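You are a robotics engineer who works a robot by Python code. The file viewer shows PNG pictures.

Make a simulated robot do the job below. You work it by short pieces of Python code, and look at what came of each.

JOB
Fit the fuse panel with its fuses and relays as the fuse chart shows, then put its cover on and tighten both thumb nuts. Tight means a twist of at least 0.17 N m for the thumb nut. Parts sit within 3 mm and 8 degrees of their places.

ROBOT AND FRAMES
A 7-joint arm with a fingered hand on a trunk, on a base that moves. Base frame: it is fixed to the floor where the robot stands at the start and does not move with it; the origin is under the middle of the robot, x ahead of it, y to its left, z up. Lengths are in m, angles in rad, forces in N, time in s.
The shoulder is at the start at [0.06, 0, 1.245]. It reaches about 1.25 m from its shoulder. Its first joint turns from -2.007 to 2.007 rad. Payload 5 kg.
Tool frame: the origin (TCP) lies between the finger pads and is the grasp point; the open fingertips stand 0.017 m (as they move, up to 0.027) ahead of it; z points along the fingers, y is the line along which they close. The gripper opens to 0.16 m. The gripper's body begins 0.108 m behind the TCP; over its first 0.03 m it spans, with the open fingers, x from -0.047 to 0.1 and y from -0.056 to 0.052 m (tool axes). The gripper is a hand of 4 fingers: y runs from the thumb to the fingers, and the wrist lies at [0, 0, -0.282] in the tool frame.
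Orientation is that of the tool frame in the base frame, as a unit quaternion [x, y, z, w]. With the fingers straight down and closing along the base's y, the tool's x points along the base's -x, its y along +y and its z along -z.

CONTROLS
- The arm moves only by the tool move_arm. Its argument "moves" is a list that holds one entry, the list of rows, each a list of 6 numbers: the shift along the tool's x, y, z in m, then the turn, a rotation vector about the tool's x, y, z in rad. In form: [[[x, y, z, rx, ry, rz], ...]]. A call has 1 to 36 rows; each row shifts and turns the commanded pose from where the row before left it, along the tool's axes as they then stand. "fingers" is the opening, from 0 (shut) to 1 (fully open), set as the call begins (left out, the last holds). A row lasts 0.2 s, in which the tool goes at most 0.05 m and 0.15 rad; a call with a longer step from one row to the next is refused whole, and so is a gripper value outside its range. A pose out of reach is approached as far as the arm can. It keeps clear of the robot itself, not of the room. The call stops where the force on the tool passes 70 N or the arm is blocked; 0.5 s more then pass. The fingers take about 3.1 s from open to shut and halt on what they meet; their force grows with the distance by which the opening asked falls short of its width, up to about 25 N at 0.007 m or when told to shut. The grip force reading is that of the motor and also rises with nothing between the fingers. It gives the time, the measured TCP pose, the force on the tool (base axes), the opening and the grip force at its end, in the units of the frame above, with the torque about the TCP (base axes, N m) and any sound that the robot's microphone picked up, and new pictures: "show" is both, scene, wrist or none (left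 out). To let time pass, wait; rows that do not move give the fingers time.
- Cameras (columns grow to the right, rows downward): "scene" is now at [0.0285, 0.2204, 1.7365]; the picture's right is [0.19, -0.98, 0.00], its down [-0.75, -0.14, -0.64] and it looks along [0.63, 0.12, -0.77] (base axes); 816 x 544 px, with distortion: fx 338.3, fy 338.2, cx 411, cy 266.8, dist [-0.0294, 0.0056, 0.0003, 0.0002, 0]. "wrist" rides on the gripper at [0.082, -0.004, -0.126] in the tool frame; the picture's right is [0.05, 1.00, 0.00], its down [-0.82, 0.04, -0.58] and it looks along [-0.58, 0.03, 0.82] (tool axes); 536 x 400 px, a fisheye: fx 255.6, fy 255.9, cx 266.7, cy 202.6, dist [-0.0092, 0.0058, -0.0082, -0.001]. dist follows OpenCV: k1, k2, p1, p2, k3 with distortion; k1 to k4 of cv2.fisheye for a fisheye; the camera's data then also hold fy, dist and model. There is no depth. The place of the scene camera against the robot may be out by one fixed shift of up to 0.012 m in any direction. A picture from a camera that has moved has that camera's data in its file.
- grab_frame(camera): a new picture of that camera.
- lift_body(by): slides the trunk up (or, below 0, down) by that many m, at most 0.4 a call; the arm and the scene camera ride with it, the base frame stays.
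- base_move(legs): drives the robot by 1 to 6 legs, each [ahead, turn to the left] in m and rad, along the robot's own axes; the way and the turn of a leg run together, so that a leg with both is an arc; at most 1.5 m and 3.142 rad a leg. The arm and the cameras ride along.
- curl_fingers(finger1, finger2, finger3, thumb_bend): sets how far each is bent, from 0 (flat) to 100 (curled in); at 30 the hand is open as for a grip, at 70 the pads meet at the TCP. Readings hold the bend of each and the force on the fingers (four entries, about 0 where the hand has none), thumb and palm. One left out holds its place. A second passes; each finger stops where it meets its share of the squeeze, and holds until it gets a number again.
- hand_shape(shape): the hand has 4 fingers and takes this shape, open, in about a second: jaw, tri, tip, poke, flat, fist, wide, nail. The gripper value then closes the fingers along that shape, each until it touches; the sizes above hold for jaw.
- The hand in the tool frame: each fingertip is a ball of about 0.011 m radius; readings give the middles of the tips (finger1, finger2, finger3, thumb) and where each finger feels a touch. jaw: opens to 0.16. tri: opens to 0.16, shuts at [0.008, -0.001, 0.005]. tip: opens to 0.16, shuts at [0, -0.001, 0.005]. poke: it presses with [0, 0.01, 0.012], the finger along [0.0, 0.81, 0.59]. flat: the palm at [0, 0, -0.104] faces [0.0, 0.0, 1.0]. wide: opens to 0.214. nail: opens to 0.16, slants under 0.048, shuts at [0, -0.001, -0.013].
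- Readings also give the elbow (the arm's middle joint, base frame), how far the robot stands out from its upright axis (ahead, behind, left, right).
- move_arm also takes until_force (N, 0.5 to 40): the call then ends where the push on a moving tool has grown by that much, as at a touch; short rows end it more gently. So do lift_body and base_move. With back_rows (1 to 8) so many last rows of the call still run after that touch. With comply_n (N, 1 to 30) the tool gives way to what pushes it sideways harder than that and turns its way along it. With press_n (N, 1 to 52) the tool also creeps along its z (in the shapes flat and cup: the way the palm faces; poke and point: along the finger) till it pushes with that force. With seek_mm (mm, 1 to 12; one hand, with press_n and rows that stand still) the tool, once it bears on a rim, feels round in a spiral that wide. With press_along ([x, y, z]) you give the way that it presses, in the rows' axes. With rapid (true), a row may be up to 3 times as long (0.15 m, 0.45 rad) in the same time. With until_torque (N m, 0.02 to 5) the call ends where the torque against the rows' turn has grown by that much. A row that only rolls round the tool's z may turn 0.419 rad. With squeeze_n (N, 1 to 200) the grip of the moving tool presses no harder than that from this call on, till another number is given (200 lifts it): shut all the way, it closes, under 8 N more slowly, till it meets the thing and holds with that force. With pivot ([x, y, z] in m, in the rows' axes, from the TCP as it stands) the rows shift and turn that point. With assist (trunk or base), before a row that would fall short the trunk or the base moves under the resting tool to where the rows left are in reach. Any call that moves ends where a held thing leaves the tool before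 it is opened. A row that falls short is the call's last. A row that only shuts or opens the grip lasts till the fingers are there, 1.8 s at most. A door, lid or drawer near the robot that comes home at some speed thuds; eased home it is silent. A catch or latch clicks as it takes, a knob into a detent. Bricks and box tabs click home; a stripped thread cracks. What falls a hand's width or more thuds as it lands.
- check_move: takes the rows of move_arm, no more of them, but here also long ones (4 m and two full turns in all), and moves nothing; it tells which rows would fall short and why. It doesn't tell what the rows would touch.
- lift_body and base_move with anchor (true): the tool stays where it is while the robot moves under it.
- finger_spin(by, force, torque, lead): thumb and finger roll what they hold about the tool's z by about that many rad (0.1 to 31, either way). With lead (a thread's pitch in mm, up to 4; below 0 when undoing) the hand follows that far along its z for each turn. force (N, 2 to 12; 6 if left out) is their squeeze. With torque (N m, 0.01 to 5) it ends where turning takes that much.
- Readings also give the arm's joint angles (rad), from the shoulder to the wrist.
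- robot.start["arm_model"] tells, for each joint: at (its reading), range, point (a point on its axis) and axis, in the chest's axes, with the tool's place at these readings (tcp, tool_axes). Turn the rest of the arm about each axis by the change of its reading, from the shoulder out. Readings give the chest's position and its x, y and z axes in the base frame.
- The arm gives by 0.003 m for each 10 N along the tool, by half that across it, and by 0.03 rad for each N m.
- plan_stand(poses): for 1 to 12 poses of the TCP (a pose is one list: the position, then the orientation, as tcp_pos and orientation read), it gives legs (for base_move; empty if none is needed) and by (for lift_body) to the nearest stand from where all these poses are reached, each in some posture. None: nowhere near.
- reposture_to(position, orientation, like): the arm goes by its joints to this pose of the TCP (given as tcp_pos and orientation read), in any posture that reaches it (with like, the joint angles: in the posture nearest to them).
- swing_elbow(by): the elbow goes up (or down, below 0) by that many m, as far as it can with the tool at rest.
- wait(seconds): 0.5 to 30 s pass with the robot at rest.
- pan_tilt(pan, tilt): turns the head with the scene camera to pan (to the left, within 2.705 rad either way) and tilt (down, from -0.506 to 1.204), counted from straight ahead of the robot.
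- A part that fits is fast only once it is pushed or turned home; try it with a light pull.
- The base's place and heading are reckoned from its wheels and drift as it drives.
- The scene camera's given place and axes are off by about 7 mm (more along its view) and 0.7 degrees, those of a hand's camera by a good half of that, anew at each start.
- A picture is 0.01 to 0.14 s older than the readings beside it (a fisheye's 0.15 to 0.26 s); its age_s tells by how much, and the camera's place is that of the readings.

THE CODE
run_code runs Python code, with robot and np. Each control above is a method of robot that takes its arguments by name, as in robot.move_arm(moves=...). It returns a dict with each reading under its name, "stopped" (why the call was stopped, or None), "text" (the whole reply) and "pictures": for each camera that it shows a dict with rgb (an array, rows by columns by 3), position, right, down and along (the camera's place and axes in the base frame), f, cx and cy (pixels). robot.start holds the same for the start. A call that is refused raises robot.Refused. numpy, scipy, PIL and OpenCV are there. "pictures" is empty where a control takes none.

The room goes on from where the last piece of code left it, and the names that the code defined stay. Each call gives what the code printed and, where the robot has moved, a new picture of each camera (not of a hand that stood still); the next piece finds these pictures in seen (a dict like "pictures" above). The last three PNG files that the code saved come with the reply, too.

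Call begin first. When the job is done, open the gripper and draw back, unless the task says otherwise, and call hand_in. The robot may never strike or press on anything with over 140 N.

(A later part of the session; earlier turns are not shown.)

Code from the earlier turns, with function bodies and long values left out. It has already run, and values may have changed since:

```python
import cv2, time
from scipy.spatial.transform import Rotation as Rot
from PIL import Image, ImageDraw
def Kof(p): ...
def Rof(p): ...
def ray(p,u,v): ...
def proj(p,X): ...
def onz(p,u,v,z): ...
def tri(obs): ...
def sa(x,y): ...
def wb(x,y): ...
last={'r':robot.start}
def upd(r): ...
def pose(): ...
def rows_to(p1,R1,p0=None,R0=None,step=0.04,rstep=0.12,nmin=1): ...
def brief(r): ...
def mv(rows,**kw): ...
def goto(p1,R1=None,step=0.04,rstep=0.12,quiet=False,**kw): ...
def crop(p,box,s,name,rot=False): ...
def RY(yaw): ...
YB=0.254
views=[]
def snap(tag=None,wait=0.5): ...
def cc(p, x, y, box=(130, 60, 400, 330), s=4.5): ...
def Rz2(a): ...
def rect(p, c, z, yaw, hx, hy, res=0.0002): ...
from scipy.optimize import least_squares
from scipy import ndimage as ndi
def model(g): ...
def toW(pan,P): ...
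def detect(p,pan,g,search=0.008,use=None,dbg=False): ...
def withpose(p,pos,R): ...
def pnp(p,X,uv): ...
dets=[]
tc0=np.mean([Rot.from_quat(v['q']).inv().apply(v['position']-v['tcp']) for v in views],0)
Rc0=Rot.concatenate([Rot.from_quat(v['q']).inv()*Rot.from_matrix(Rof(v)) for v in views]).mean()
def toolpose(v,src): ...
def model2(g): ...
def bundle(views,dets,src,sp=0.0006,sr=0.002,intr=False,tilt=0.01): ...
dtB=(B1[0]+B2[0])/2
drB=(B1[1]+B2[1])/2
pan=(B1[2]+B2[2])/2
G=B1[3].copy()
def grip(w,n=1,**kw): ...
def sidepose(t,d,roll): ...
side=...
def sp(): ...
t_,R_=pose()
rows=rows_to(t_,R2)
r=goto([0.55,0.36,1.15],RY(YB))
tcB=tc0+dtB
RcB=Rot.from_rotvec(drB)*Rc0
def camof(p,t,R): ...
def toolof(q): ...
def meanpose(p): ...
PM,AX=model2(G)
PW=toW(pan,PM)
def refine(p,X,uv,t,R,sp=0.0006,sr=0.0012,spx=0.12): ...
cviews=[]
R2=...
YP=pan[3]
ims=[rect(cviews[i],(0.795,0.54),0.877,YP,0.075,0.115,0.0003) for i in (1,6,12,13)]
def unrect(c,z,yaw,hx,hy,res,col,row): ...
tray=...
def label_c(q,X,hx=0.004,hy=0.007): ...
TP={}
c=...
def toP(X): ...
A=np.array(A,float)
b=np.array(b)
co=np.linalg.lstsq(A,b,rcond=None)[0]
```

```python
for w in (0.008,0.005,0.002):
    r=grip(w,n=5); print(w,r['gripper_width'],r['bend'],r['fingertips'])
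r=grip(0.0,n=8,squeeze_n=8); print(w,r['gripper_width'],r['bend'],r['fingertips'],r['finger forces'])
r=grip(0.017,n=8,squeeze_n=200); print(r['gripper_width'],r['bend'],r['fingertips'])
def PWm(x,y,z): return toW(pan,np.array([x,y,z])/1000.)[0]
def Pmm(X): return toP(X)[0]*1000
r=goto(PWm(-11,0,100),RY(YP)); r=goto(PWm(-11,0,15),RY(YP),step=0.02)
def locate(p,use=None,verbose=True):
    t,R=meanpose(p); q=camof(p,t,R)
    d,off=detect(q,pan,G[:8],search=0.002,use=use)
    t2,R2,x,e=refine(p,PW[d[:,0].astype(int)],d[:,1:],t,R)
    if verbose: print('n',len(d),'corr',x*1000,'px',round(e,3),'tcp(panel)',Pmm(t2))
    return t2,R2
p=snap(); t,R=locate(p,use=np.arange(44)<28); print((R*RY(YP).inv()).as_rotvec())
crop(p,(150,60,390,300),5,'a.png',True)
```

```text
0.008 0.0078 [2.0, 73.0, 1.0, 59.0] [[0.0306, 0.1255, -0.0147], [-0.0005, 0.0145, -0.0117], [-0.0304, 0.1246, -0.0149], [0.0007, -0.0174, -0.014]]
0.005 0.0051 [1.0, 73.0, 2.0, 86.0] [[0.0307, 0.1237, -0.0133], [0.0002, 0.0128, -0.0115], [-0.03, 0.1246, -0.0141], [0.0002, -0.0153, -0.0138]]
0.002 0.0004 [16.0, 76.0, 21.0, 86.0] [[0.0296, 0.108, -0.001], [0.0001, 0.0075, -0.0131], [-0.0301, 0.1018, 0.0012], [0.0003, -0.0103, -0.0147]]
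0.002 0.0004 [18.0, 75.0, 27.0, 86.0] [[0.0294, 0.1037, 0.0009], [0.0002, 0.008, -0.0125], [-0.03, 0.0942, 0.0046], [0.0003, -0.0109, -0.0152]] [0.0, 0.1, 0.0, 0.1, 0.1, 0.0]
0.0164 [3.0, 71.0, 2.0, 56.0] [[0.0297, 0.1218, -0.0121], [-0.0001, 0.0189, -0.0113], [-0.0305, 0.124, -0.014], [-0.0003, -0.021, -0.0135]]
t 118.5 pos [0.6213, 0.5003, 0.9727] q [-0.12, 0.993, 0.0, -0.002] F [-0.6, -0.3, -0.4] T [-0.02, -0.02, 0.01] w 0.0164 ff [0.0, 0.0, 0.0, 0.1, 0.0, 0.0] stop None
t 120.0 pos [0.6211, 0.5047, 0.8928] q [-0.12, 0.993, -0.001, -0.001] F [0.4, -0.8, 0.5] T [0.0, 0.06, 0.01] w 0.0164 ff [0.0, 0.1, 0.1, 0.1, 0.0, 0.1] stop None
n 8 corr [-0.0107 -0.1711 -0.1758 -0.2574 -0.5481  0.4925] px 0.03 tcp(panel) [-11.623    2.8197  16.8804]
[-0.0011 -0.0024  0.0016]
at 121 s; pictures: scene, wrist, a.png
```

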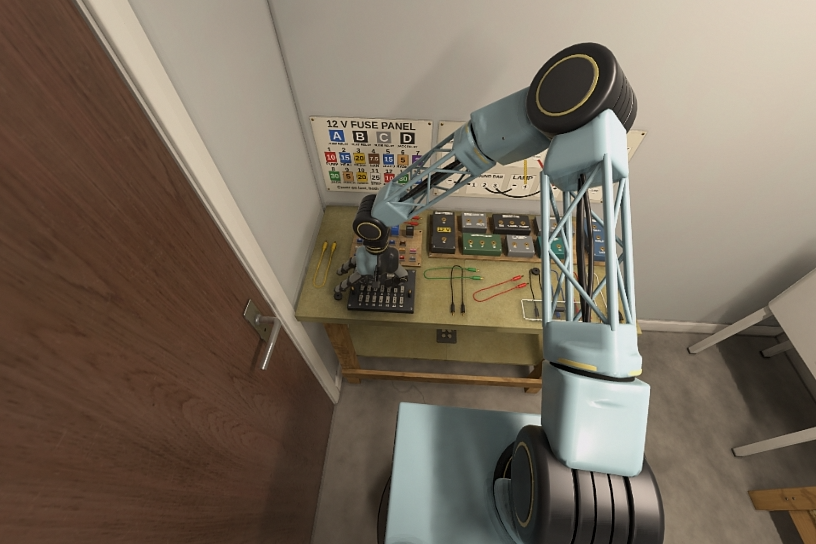

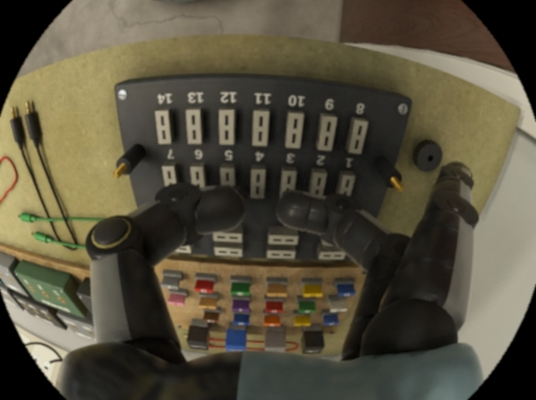

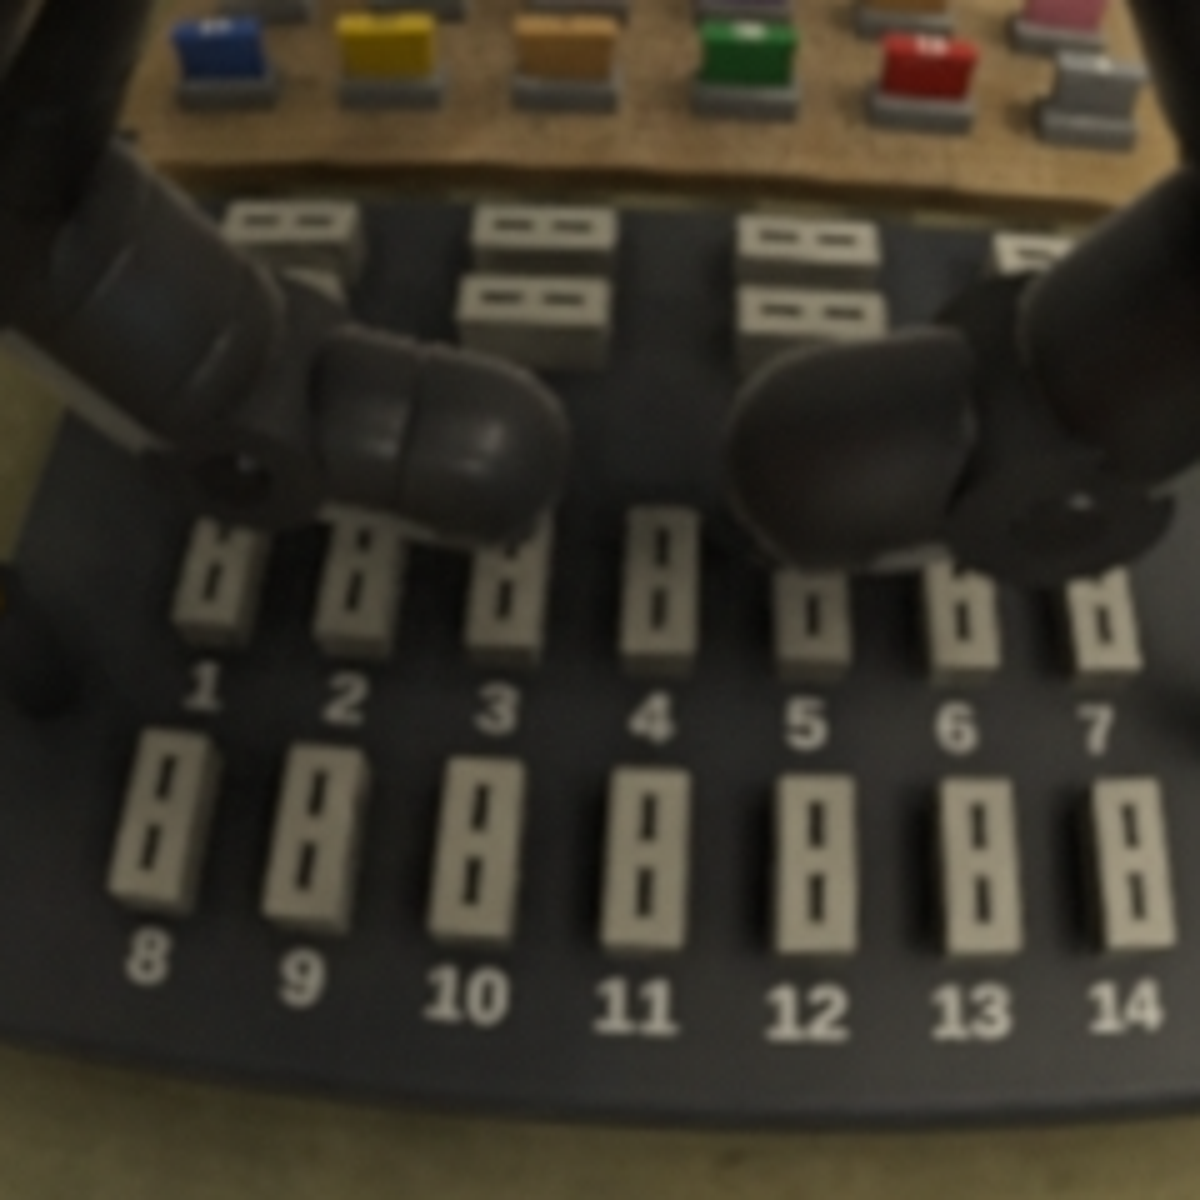

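```python
def detect(p,pan,g,search=0.008,use=None,thr=55):
    res=0.0002;hx,hy=0.08,0.10
    im=rect(p,pan[:2],pan[2],pan[3],hx,hy,res).astype(np.float32).mean(2)
    L=ndi.gaussian_filter(np.log(im+10),1.5)
    cl=ndi.grey_closing(L,size=(23,23))
    bh=(cl-L)*(np.exp(cl)>thr+10)
    P,ax=model(g[:8]);P[28:,2]=G[8]
    # where the model points fall in the rectified plane
    C=toP(p['position'])[0]; Pp=C+(P-C)*((0-C[2])/(P[:,2]-C[2]))[:,None]
    ij=np.c_[(hx-Pp[:,0])/res-.5,(hy-Pp[:,1])/res-.5]
    if use is None: use=np.ones(len(P),bool)
    use=use&~occl(p,toW(pan,P))
    sm=ndi.gaussian_filter(bh,3); n=int(search/res)
    ii=np.round(ij[use]).astype(int)
    pad=np.pad(sm,n); acc=np.zeros((2*n+1,2*n+1))
    for a,b in ii: acc+=np.minimum(pad[a:a+2*n+1,b:b+2*n+1],0.3)
    da,db=np.unravel_index(acc.argmax(),acc.shape);off=np.array([da-n,db-n])
    out=[];
    for k in np.where(use)[0]:
        c=ij[k]+off; h=(20,10) if ax[k]==0 else (10,20)
        ok=True
        for it in range(4):
            a,b=np.round(c).astype(int)
            if a-h[0]<0 or b-h[1]<0: ok=False;break
            w=bh[a-h[0]:a+h[0]+1,b-h[1]:b+h[1]+1]
            if w.size==0 or w.max()<0.12: ok=False;break
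            w=np.maximum(w-0.35*w.max(),0)
            m=ndi.center_of_mass(w); c=np.array([a-h[0]+m[0],b-h[1]+m[1]])
        if not ok or np.linalg.norm(c-ij[k]-off)>6: continue
        X=toW(pan,[hx-(c[0]+.5)*res,hy-(c[1]+.5)*res,0])
        uv=proj(p,X)[0]
        if uv[0]<5 or uv[1]<5: continue
        out.append((k,uv[0],uv[1]))
    return np.array(out).reshape(-1,3),off*res
MASK=np.zeros((400,536),np.uint8)
cv2.fillPoly(MASK,[np.array([(40,400),(80,215),(150,195),(165,176),(245,178),(255,200),(255,225),(235,242),(200,250),(165,275),(195,345),(335,345),(350,280),(315,245),(285,238),(265,225),(265,195),(285,182),(365,186),(420,225),(440,155),(500,160),(500,400)],np.int32)],1)
def occl(p,X):
    uv=np.round(proj(p,X)).astype(int)
    ins=(uv[:,0]>5)&(uv[:,0]<530)&(uv[:,1]>5)&(uv[:,1]<395)
    o=~ins; o[ins]=MASK[uv[ins,1],uv[ins,0]]>0
    return o
t,R=locate(p); print((R*RY(YP).inv()).as_rotvec())
def rel(dmm,drv=(0,0,0),n=1,**kw):
    # shift in panel axes (mm), turn in world axes
    _,R=pose(); d=np.r_[Rz2(YP)@np.array(dmm[:2],float),dmm[2]]/1000
    row=[float(x) for x in np.r_[R.inv().apply(d),R.inv().apply(np.array(drv,float))]/n]
    return mv([row]*n,**kw)
for d in [(0,-2.8,0),(0.5,0,0),(0.3,0,0),(-0.3,0,0),(-0.5,0,0),(0,0.5,0),(0,-0.5,0),(0,0,-3)]:
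    r=rel(d); a=Pmm(r['tcp_pos']); p=snap(); print(d,'read',a,Pmm(p['tcp'])); t,R=locate(p)
```

```text
n 28 corr [-0.0867 -0.1982 -0.2143 -0.117  -0.1639  0.3114] px 0.037 tcp(panel) [-11.7033   2.8115  16.8418]
[-0.0009 -0.002   0.0014]
(0, -2.8, 0) read [-11.6531   0.3622  16.6445] [-11.6531   0.3622  16.6445]
n 27 corr [ 0.5023 -0.5369 -0.0546  0.7057 -0.7497 -0.2958] px 0.05 tcp(panel) [-11.3532   0.1216  16.5391]
(0.5, 0, 0) read [-11.6293   0.4593  16.6445] [-11.5084   0.5326  16.4445]
n 27 corr [ 0.5305 -0.5717 -0.0905  0.8533 -0.2816 -0.2702] px 0.05 tcp(panel) [-11.178    0.2964  16.3027]
(0.3, 0, 0) read [-11.5084   0.5326  16.4445] [-11.5084   0.5326  16.4445]
n 27 corr [ 0.5524 -0.533  -0.0716  0.8168 -0.2539 -0.1923] px 0.048 tcp(panel) [-11.2075   0.2957  16.3222]
(-0.3, 0, 0) read [-11.5084   0.5326  16.4445] [-11.5084   0.5326  16.4445]
n 27 corr [ 0.5613 -0.5387 -0.0689  0.6853 -0.4063 -0.165 ] px 0.046 tcp(panel) [-11.2003   0.2913  16.3248]
(-0.5, 0, 0) read [-11.9921   0.2394  16.6445] [-11.895    0.2156  16.5445]
n 27 corr [-0.2458 -0.5422  0.5644  0.4389 -0.6779  0.3556] px 0.052 tcp(panel) [-12.1513   0.3797  17.1466]
(0, 0.5, 0) read [-11.895    0.2156  16.6445] [-11.895    0.2156  16.5445]
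n 26 corr [-0.1859 -0.5487  0.5339  0.398  -0.5598  0.058 ] px 0.049 tcp(panel) [-12.0945   0.3559  17.1161]
(0, -0.5, 0) read [-10.8761   0.1716  16.1445] [-10.9495   0.2926  16.1445]
n 28 corr [-0.5407 -0.6748 -0.0044  0.6117  0.0906  0.0526] px 0.052 tcp(panel) [-11.9559  -0.4999  15.922 ]
(0, 0, -3) read [-10.9733   0.1954  13.4445] [-10.9971   0.0983  13.4445]
n 23 corr [ 0.1654  0.5032 -0.3673  0.176  -0.1751 -0.1545] px 0.049 tcp(panel) [-11.7736   0.2863  12.9046]
at 128 s; pictures: scene, wrist
```

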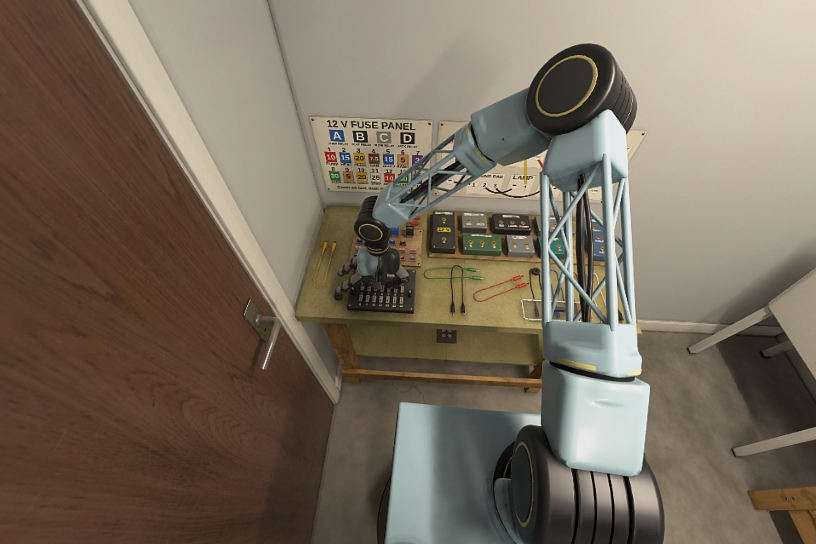

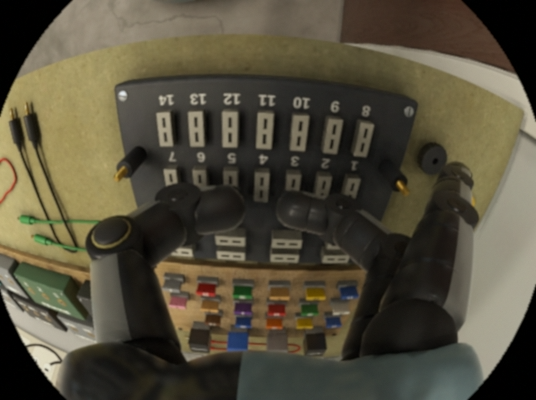

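```python
r=rel((0,0,-7),n=4); brief(r); print(Pmm(r['tcp_pos']))
r=rel((0,0,-12),n=30,until_force=2.5); brief(r); print(r['text'][:300]); print(Pmm(r['tcp_pos']))
p=snap(); t,R=locate(p); print(last['r']['mean force'],last['r']['fingertips'],last['r']['finger forces'])
crop(p,(190,120,350,280),7,'a.png',True)
r=rel((0,0,6),n=2); p=snap(); t,R=locate(p); print(last['r']['mean force'],last['r']['fingertips'])
```

```text
t 129.2 pos [0.6212, 0.5018, 0.8824] q [-0.12, 0.993, -0.001, 0.001] F [0.4, -0.2, -0.2] T [0.02, -0.03, 0.02] w 0.0164 ff [0.0, 0.1, 0.1, 0.0, 0.0, 0.1] stop None
[-11.1162  -0.3873   7.1445]
t 133.3 pos [0.6208, 0.5021, 0.8763] q [-0.121, 0.993, -0.001, 0.001] F [0.7, -0.3, 2.3] T [-0.01, 0.01, -0.02] w 0.0171 ff [0.0, 0.4, 0.1, 0.0, 1.1, 0.0] stop stopped in row 18: the force on the tool changed by as much as was asked; the commanded pose now lies on the row's line, as far along as the tool got
t: 133.3
tcp_pos: [0.6208, 0.5021, 0.8763]
orientation: [-0.121, 0.993, -0.001, 0.001]
ft_force: [0.7, -0.3, 2.3]
wrist_torque: [-0.01, 0.01, -0.02]
gripper_width: 0.0171
gripper_force: 0.1
shape: nail
bend: [3.0, 71.0, 2.0, 56.0]
finger forces: [0.0, 0.4, 0.1, 0.0, 1.1, 0.0]
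fingertips: [[0.0297, 0
[-11.4332  -0.0007   1.0445]
n 19 corr [ 0.3685 -0.8495 -1.2388  0.6618 -0.1852 -0.0239] px 0.056 tcp(panel) [-11.6172  -0.0605   0.2098]
[-0.04, -0.35, 1.25] [[0.0297, 0.1218, -0.0121], [-0.0001, 0.0189, -0.0113], [-0.0305, 0.124, -0.014], [-0.0003, -0.021, -0.0135]] [0.0, 0.4, 0.0, 0.1, 1.1, 0.0]
n 25 corr [ 0.0188 -0.555  -0.1043  0.6809  0.1168 -0.3838] px 0.077 tcp(panel) [-12.4083   0.2743   5.6277]
[0.17, 0.57, 0.55] [[0.0297, 0.1218, -0.0121], [-0.0001, 0.0189, -0.0113], [-0.0305, 0.124, -0.014], [-0.0003, -0.021, -0.0135]]
at 135 s; pictures: scene, wrist, a.png
```

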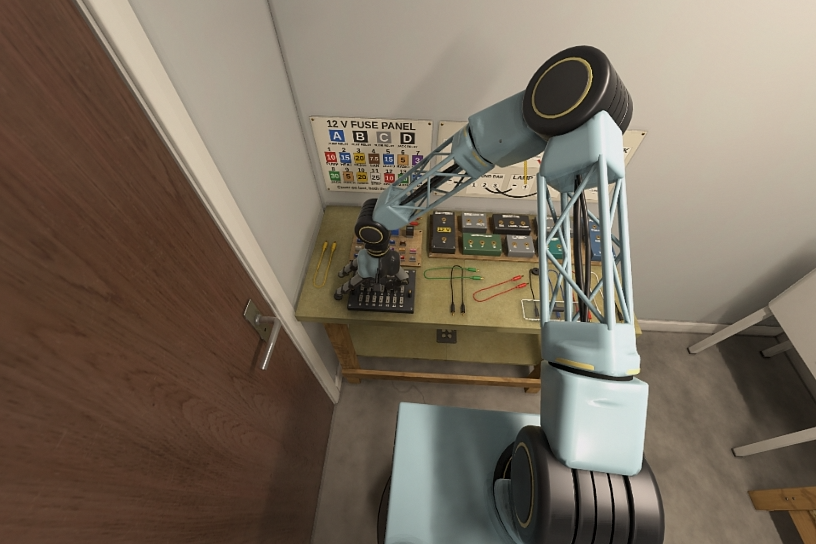

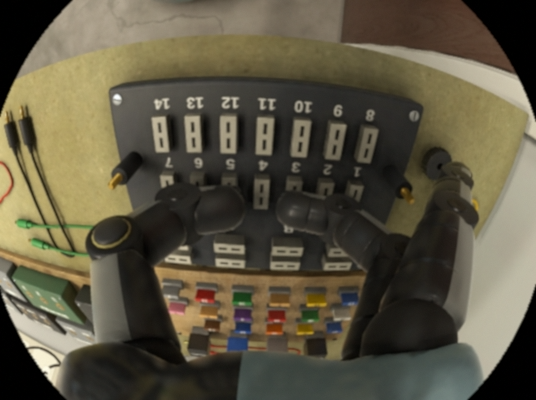

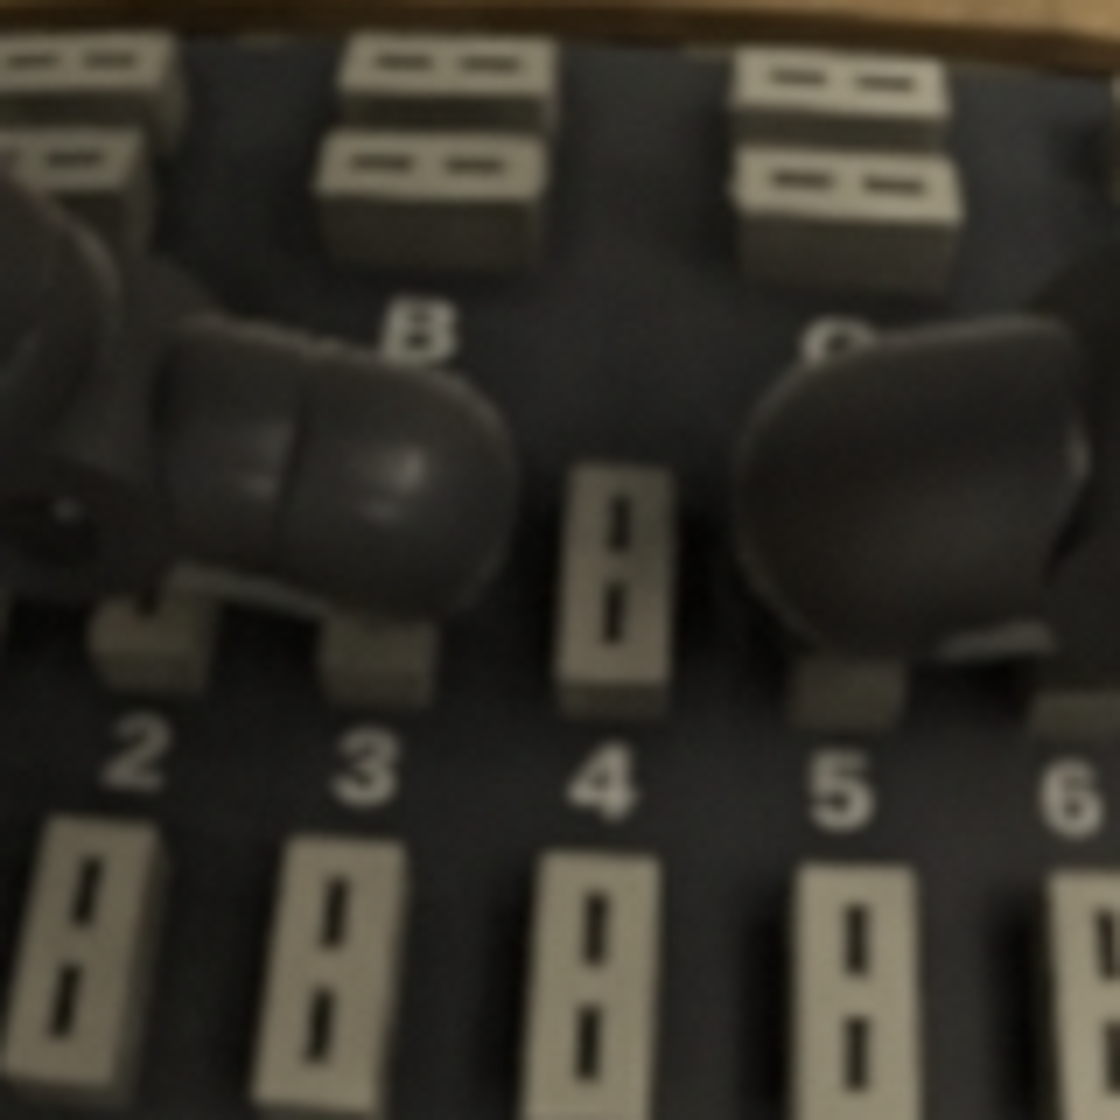

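```python
r=rel((0,0,70),n=3)
ims=[rect(cviews[i],PWm(228,10,0),pan[2]+0.0205,YP,0.03,0.115,0.0002) for i in (6,12,13,1)]
Image.fromarray(np.vstack(ims)).save('a.png')
def c2(i,x,y,box): return cc(cviews[i],x,y,box)
b1=(130,60,400,330);b2=(130,30,400,300)
print('stud L top',Pmm(tri([c2(2,62,945,b1),c2(10,515,232,b2),c2(0,205,750,b1)])[0]))
print('stud R top',Pmm(tri([c2(2,1062,1025,b1),c2(10,402,1081,b2),c2(5,843,367,b2)])[0]))
print('relay3 label',Pmm(tri([c2(6,82,672,b2),c2(12,1111,818,b2),c2(1,742,346,b1)])[0]))
print('relay4 label',Pmm(tri([c2(6,150,447,b2),c2(12,1128,1104,b2),c2(1,930,362,b1)])[0]))
print('relay1 label',Pmm(tri([c2(12,1043,358,b2),c2(1,361,329,b1)])[0]))
print('nut',Pmm(tri([c2(0,61,824,b1),c2(10,517,212,b2)])[0]))
print('screw',Pmm(tri([c2(0,1055,1039,b1),c2(10,203,1090,b2),c2(5,993,448,b2)])[0]))
print('yellow plug',Pmm(tri([c2(12,805,100,b2),c2(0,147,242,b1)])[0]))
print('table left edge',Pmm(onz(*c2(12,700,40,b2),pan[2]-0.025)),Pmm(onz(*c2(10,700,25,b2),pan[2]-0.025)))
```

```text
stud L top [-30.1267  83.4099  26.1907]
stud R top [-29.9078 -83.927   26.6479]
relay3 label [222.232  -19.9337  17.2098]
relay4 label [222.1603 -69.9224  17.0749]
relay1 label [221.3084  79.235   18.62  ]
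nut [-36.6063 131.4468 -12.8839]
screw [-71.2033 -90.3592  -6.4929]
yellow plug [174.8913 181.4873  -8.2616]
table left edge [148.4931 245.5527 -25.    ] [ 13.1263 240.9488 -25.    ]
at 136 s; pictures: scene, wrist, a.png
```

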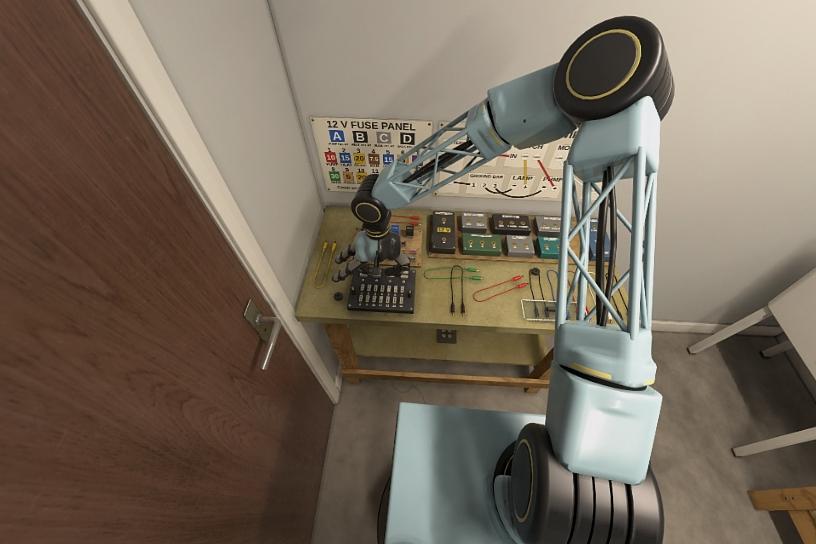

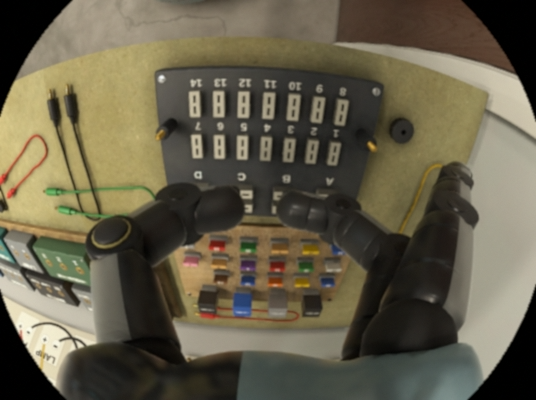

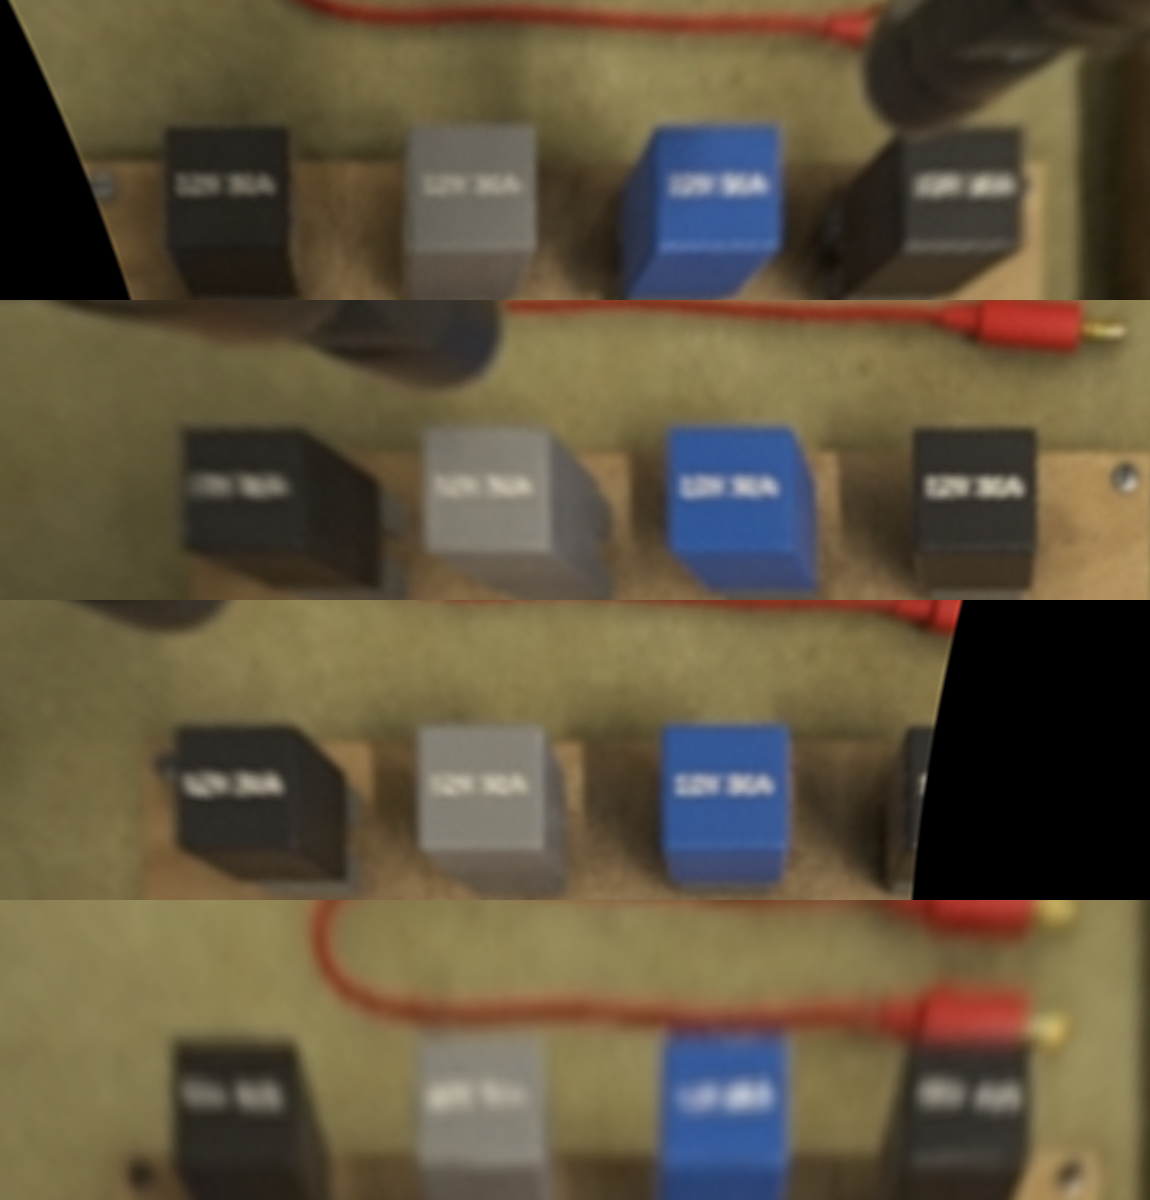

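```python
def trayxy(i,j): return np.array([176.55-32.1*i,94.8-36.05*j])
SOCK={n:np.array([-11.0 if n<=7 else -49.03,(3-(n-1)%7)*20.0]) for n in range(1,15)}
filled=set()
def usemask():
    u=np.ones(44,bool)
    for n in filled:
        if isinstance(n,int): u[2*(n-1):2*n]=False
        else:
            k='ABCD'.index(n); u[28+4*k:32+4*k]=False
    return u
def locate(p,use=None,verbose=False):
    t,R=meanpose(p); q=camof(p,t,R)
    u=usemask() if use is None else use
    d,off=detect(q,pan,G[:8],search=0.002,use=u)
    if len(d)<4:
        if verbose: print('no slots; tcp(panel)',Pmm(t))
        p['loc']=(t,R);return t,R
    t2,R2,x,e=refine(p,PW[d[:,0].astype(int)],d[:,1:],t,R)
    if verbose: print('n',len(d),'corr',(x*1000).round(1),'px',round(e,3),'tcp(panel)',Pmm(t2).round(2))
    p['loc']=(t2,R2);return t2,R2
def servo(xyz,Rt,tol=0.45,n=3,use=None,verbose=False,rtol=0.006):
    for k in range(n+1):
        p=snap(); t,R=locate(p,use,verbose)
        e=np.array(xyz)-Pmm(t); er=(Rt*R.inv()).as_rotvec()
        if (np.abs(e[:2]).max()<tol and abs(e[2])<1.0 and np.abs(er).max()<rtol) or k==n: break
        rel(e,er if np.abs(er).max()>rtol*0.6 else (0,0,0),n=1)
    print('at',Pmm(t).round(2),'rot err',er.round(4),'iters',k)
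    return p
def zoom(p,name,box=(205,140,325,250),s=8,gam=0.7):
    im=p['rgb'][box[1]:box[3],box[0]:box[2]][::-1,::-1]
    im=cv2.resize(im,None,fx=s,fy=s,interpolation=cv2.INTER_CUBIC)
    im=(255*(im/255.)**gam).astype(np.uint8)
    if name: Image.fromarray(im).save(name)
    return im
xy=trayxy(2,4)
r=goto(PWm(*xy,70),RY(YP),fingers=0.016/0.16)
r=goto(PWm(*xy,8),RY(YP),step=0.02)
p=servo([*xy,5],RY(YP),verbose=True); print(last['r']['gripper_width'],last['r']['fingertips'])
zoom(p,'a.png')
```

```text
t 137.4 pos [0.7521, 0.4857, 0.9454] q [-0.122, 0.993, 0.0, -0.003] F [-0.9, 0.4, -0.1] T [0.01, 0.01, -0.02] w 0.0164 ff [0.0, 0.0, 0.0, 0.1, 0.0, 0.0] stop None
t 138.6 pos [0.7516, 0.4826, 0.8818] q [-0.116, 0.993, -0.001, 0.002] F [0.6, 0.3, -0.4] T [0.03, -0.02, 0.0] w 0.0164 ff [0.1, 0.0, 0.0, 0.0, 0.1, 0.0] stop None
no slots; tcp(panel) [110.4322 -50.1387   6.9574]
no slots; tcp(panel) [113.4656 -50.0035   5.0381]
no slots; tcp(panel) [112.4767 -48.9225   5.1266]
no slots; tcp(panel) [112.5982 -48.3382   5.3252]
at [112.6  -48.34   5.33] rot err [ 0.0006  0.0031 -0.0004] iters 3
0.0164 [[0.0297, 0.1218, -0.0121], [-0.0001, 0.0189, -0.0113], [-0.0305, 0.124, -0.014], [-0.0003, -0.021, -0.0135]]
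at 142 s; pictures: scene, wrist, a.png
```

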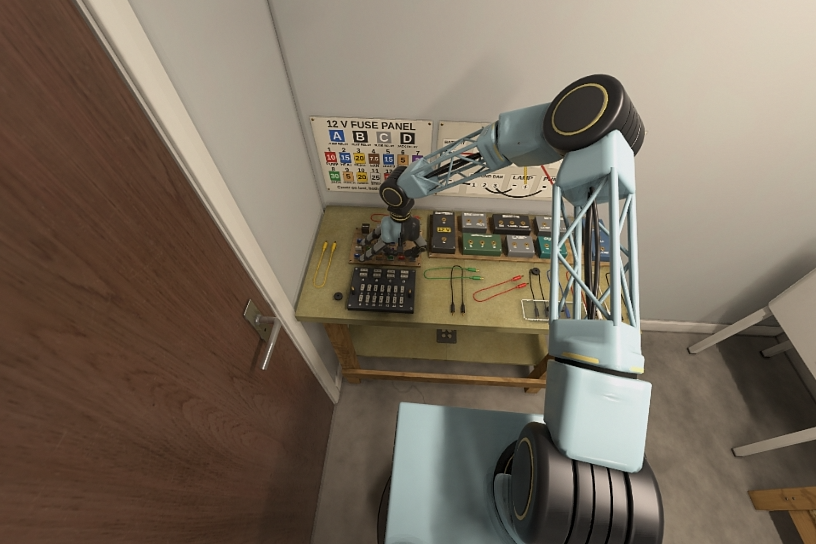

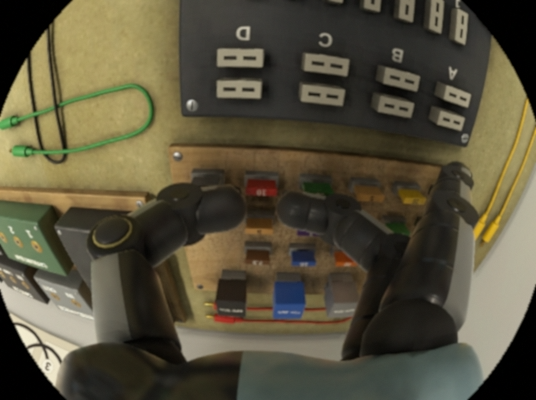

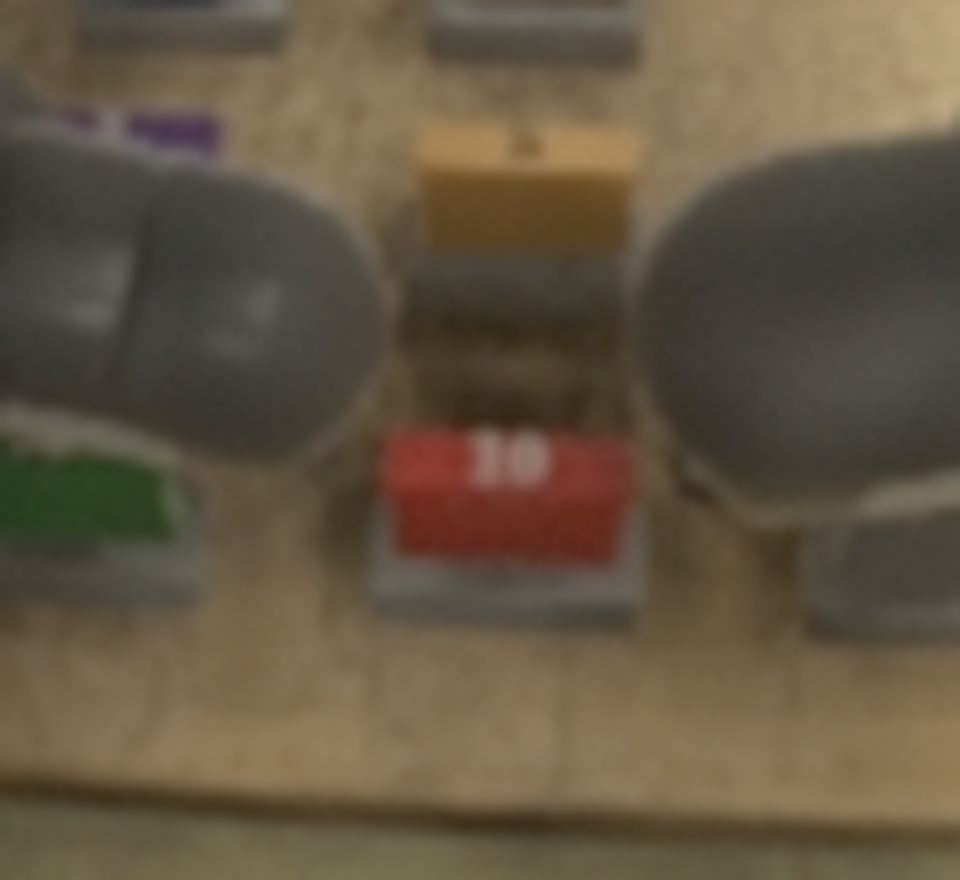

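```python
t,R=meanpose(p); q=camof(p,t,R)
d,off=detect(q,pan,G[:8],search=0.002,use=usemask());print(len(d),off,usemask().sum(),(~occl(q,PW)).sum())
d,off=detect(q,pan,G[:8],search=0.005,use=usemask());print(len(d),off)
im=cv2.resize(p['rgb'],None,fx=3,fy=3,interpolation=cv2.INTER_CUBIC)
for u,v in proj(q,PW): cv2.circle(im,(int(u*3+1),int(v*3+1)),2,(255,0,0),-1)
for (i,j) in tray:
    u,v=proj(q,PWm(*trayxy(i,j),0.75))[0]; cv2.circle(im,(int(u*3+1),int(v*3+1)),2,(0,255,255),-1)
Image.fromarray(im[:900,400:1500]).save('a.png')
```

```text
0 [-0.0002 -0.002 ] 44 21
0 [-0.0002 -0.002 ]
at 142 s; pictures: a.png
```

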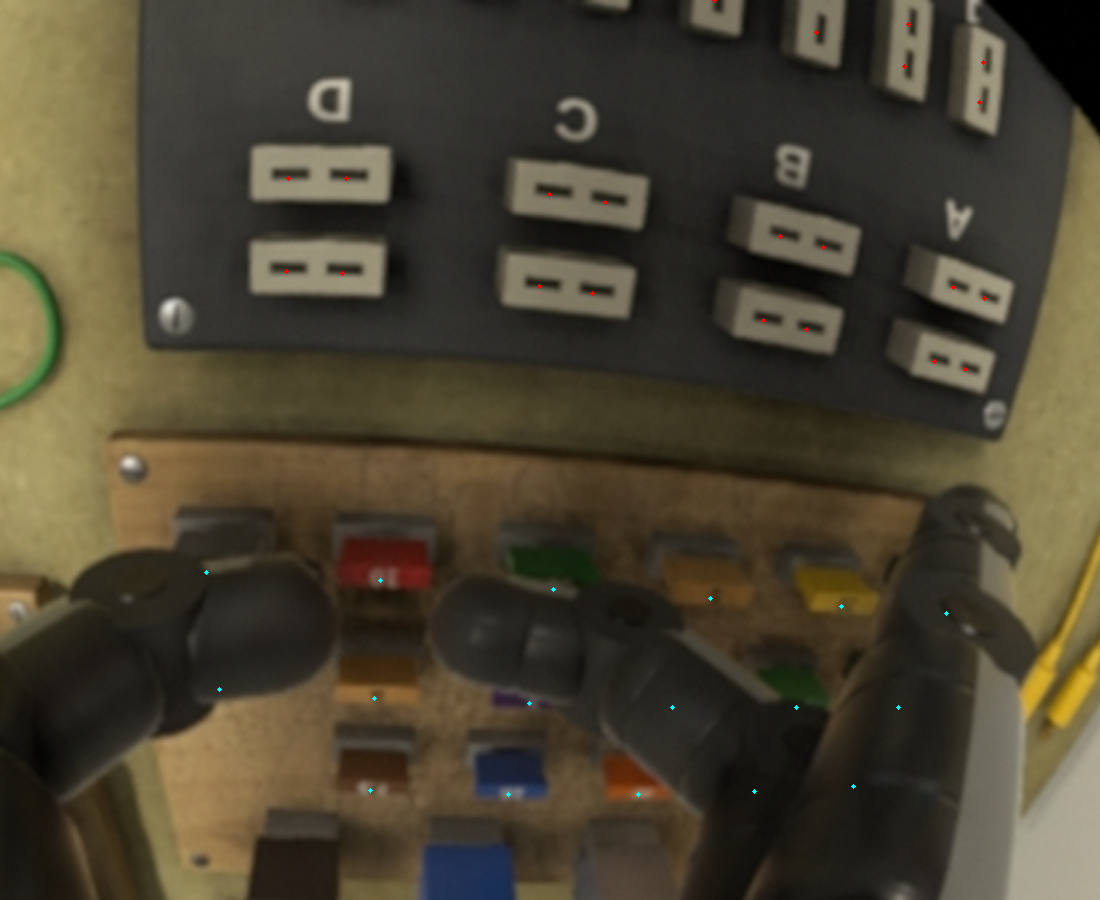

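```python
res=0.0002;hx,hy=0.08,0.10
im=rect(q,pan[:2],pan[2],pan[3],hx,hy,res).astype(np.float32).mean(2)
L=ndi.gaussian_filter(np.log(im+10),1.5);cl=ndi.grey_closing(L,size=(23,23));bh=(cl-L)*(np.exp(cl)>65)
print(im.min(),im.max(),np.isnan(bh).sum(),G)
P,ax=model(G[:8]);P[28:,2]=G[8];Cc=toP(q['position'])[0]; Pp=Cc+(P-Cc)*((0-Cc[2])/(P[:,2]-Cc[2]))[:,None]
ij=np.c_[(hx-Pp[:,0])/res-.5,(hy-Pp[:,1])/res-.5]
o=cv2.cvtColor(np.clip(bh*255,0,255).astype(np.uint8),cv2.COLOR_GRAY2RGB)
for a_,b_ in ij: cv2.circle(o,(int(b_),int(a_)),2,(255,0,0),-1)
Image.fromarray(o).save('a.png')
```

```text
0.0 221.33333 0 [ 0.02   -0.011  -0.049   0.0047  0.042   0.0501  0.0341  0.      0.0039  0.      0.    ]
at 142 s; pictures: a.png
```

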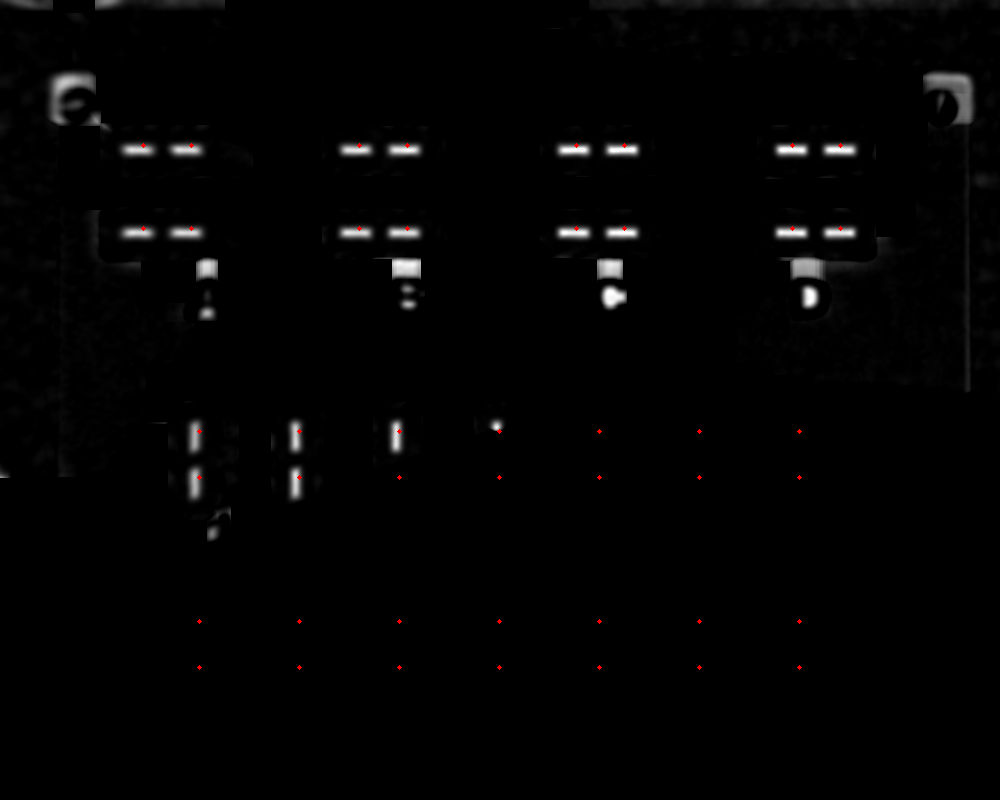

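```python
def detect(p,pan,g,search=0.002,use=None,thr=50):
    res=0.0002;hx,hy=0.08,0.10
    im=rect(p,pan[:2],pan[2],pan[3],hx,hy,res).astype(np.float32).mean(2)
    L=ndi.gaussian_filter(np.log(im+10),1.5)
    cl=ndi.grey_closing(L,size=(19,19))
    bh=(cl-L)*(np.exp(cl)>thr+10)
    P,ax=PM,AX
    C=toP(p['position'])[0]; Pp=C+(P-C)*((0-C[2])/(P[:,2]-C[2]))[:,None]
    ij=np.c_[(hx-Pp[:,0])/res-.5,(hy-Pp[:,1])/res-.5]
    if use is None: use=np.ones(len(P),bool)
    use=use&~occl(p,toW(pan,P))
    if use.sum()==0: return np.zeros((0,3)),np.zeros(2)
    sm=ndi.gaussian_filter(bh,5); n=int(round(search/res))
    ii=np.round(ij[use]).astype(int)
    pad=np.pad(sm,n); acc=np.zeros((2*n+1,2*n+1))
    for a,b in ii: acc+=pad[a:a+2*n+1,b:b+2*n+1]
    da,db=np.unravel_index(acc.argmax(),acc.shape);off=np.array([da-n,db-n])
    out=[];
    for k in np.where(use)[0]:
        c=ij[k]+off; h=(21,9) if ax[k]==0 else (9,21)
        ok=True
        for it in range(4):
            a,b=np.round(c).astype(int)
            if a-h[0]<0 or b-h[1]<0: ok=False;break
            w=bh[a-h[0]:a+h[0]+1,b-h[1]:b+h[1]+1]
            if w.size==0 or w.max()<0.2: ok=False;break
            ln=(w.max(1-ax[k])>0.5*w.max()).sum()
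            w=np.maximum(w-0.35*w.max(),0)
            m=ndi.center_of_mass(w); c=np.array([a-h[0]+m[0],b-h[1]+m[1]])
        if not ok or np.linalg.norm(c-ij[k]-off)>7 or not 24<=ln<=36: continue
        X=toW(pan,[hx-(c[0]+.5)*res,hy-(c[1]+.5)*res,0])
        uv=proj(p,X)[0]
        if uv[0]<5 or uv[1]<5: continue
        out.append((k,uv[0],uv[1]))
    return np.array(out).reshape(-1,3),off*res
p=servo([*xy,4],RY(YP),verbose=True)
r=rel((0,0,-1.9-Pmm(p['loc'][0])[2]),n=8,until_force=2.5); brief(r)
p=snap(); t,R=locate(p,verbose=True); print(last['r']['mean force'],last['r']['finger forces'])
z1=zoom(p,None,s=6)
Image.fromarray(z1).save('a.png')
```

```text
n 21 corr [ 0.9  0.  -0.6 -0.9 -0.2  0.3] px 0.048 tcp(panel) [113.42 -48.64   4.69]
n 21 corr [ 0.2  0.3 -0.4 -0.6 -0.8  0.8] px 0.039 tcp(panel) [112.54 -48.61   4.66]
n 21 corr [ 0.2  0.6 -0.6 -1.  -0.  -0.1] px 0.051 tcp(panel) [111.91 -50.33   4.15]
n 21 corr [ 0.2  0.4 -0.4 -0.8  0.1 -1.1] px 0.054 tcp(panel) [111.82 -49.24   3.79]
at [111.82 -49.24   3.79] rot err [ 0.0049 -0.0051 -0.0005] iters 3
t 148.1 pos [0.7521, 0.4824, 0.875] q [-0.121, 0.993, -0.002, -0.002] F [0.7, 0.4, 0.5] T [-0.02, -0.01, 0.0] w 0.0165 ff [0.0, 0.1, 0.0, 0.0, 1.0, 0.0] stop stopped in row 8: the force on the tool changed by as much as was asked; the commanded pose now lies on the row's line, as far along as the tool got
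n 21 corr [ 0.5  0.4  0.1 -0.9 -0.2 -1.1] px 0.038 tcp(panel) [111.37 -50.19  -0.42]
[-0.19, 0.66, 1.3] [0.0, 0.0, 0.0, 0.0, 1.3, 0.0]
at 149 s; pictures: scene, wrist, a.png
```

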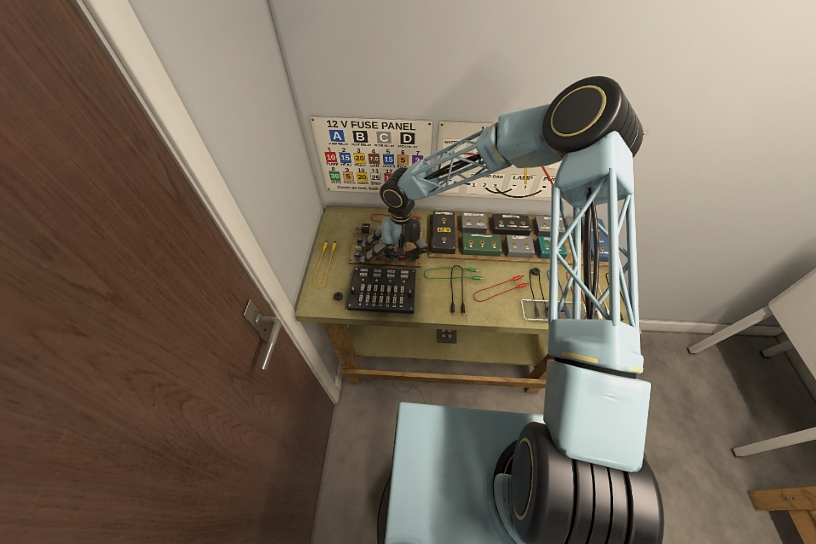

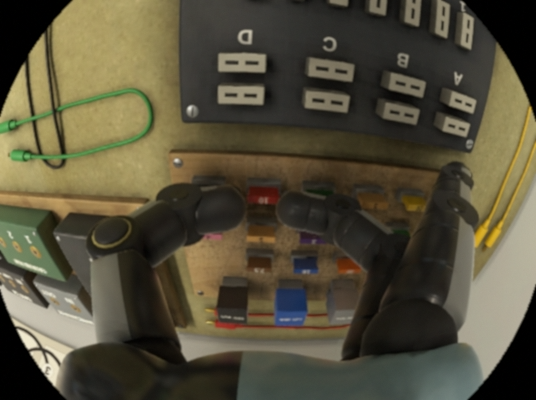

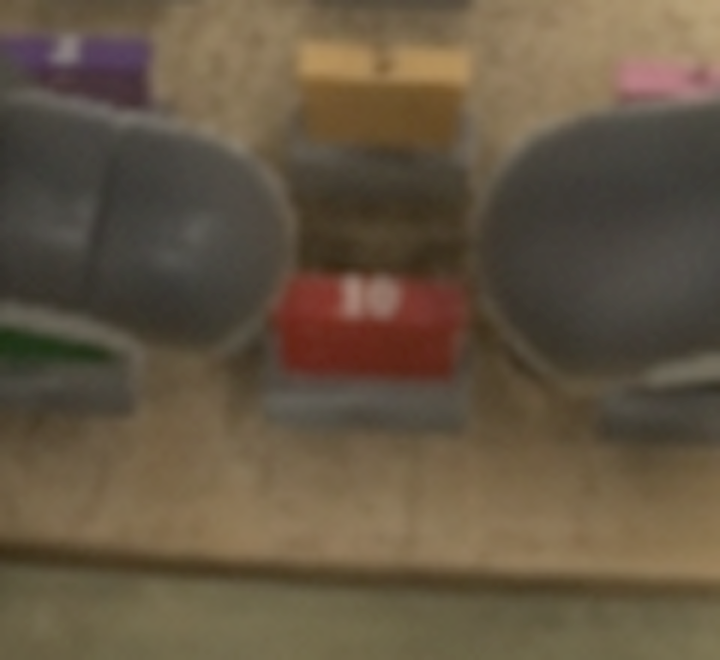

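```python
r=rel((0.8,1.3,0),n=1)
r=grip(0.006,n=5,squeeze_n=3); brief(r); print(r['fingertips'],r['bend'])
p=snap(); t,R=locate(p,verbose=True); print(last['r']['mean force'],last['r']['finger forces'],last['r']['gripper_width'])
z1=zoom(p,None,s=6)
r=rel((0,0,-3),n=10,until_force=5); brief(r)
p=snap(); t,R=locate(p,verbose=True); print(last['r']['mean force'],last['r']['finger forces'],last['r']['gripper_width'],last['r']['fingertips'])
z2=zoom(p,None,s=6)
Image.fromarray(np.hstack([z1,z2])).save('a.png')
```

```text
t 150.7 pos [0.7521, 0.4851, 0.8751] q [-0.121, 0.993, 0.005, -0.003] F [-0.2, 0.2, 2.0] T [0.21, -0.01, 0.01] w 0.0108 ff [0.1, 2.5, 1.9, 0.0, 3.1, 0.1] stop None
[[0.0298, 0.1108, -0.0053], [0.0003, 0.016, -0.0102], [-0.0299, 0.114, -0.007], [0.0002, -0.0194, -0.0126]] [13.0, 72.0, 11.0, 58.0]
n 21 corr [ 0.4  0.  -0.2 -1.6 -0.5 -0.7] px 0.045 tcp(panel) [111.62 -48.22  -0.05]
[0.33, 0.56, 1.94] [0.0, 2.6, 2.0, 0.0, 3.1, 0.0] 0.0108
t 153.7 pos [0.7523, 0.485, 0.8763] q [-0.121, 0.993, 0.008, -0.001] F [0.3, 0.0, 2.6] T [0.31, -0.01, 0.04] w 0.0107 ff [0.0, 2.5, 2.5, 0.0, 3.6, 0.0] stop stopped in row 10: the force on the tool changed by as much as was asked; the commanded pose now lies on the row's line, as far along as the tool got
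n 21 corr [ 0.7  0.1 -0.9 -1.5 -0.7 -0.6] px 0.041 tcp(panel) [112.66 -47.35  -0.13]
[-0.26, -0.36, 2.92] [0.0, 2.5, 2.8, 0.0, 3.7, 0.1] 0.0107 [[0.0295, 0.1098, -0.0032], [0.0003, 0.016, -0.0102], [-0.0295, 0.1132, -0.0066], [-0.0001, -0.0187, -0.0143]]
at 154 s; pictures: scene, wrist, a.png
```

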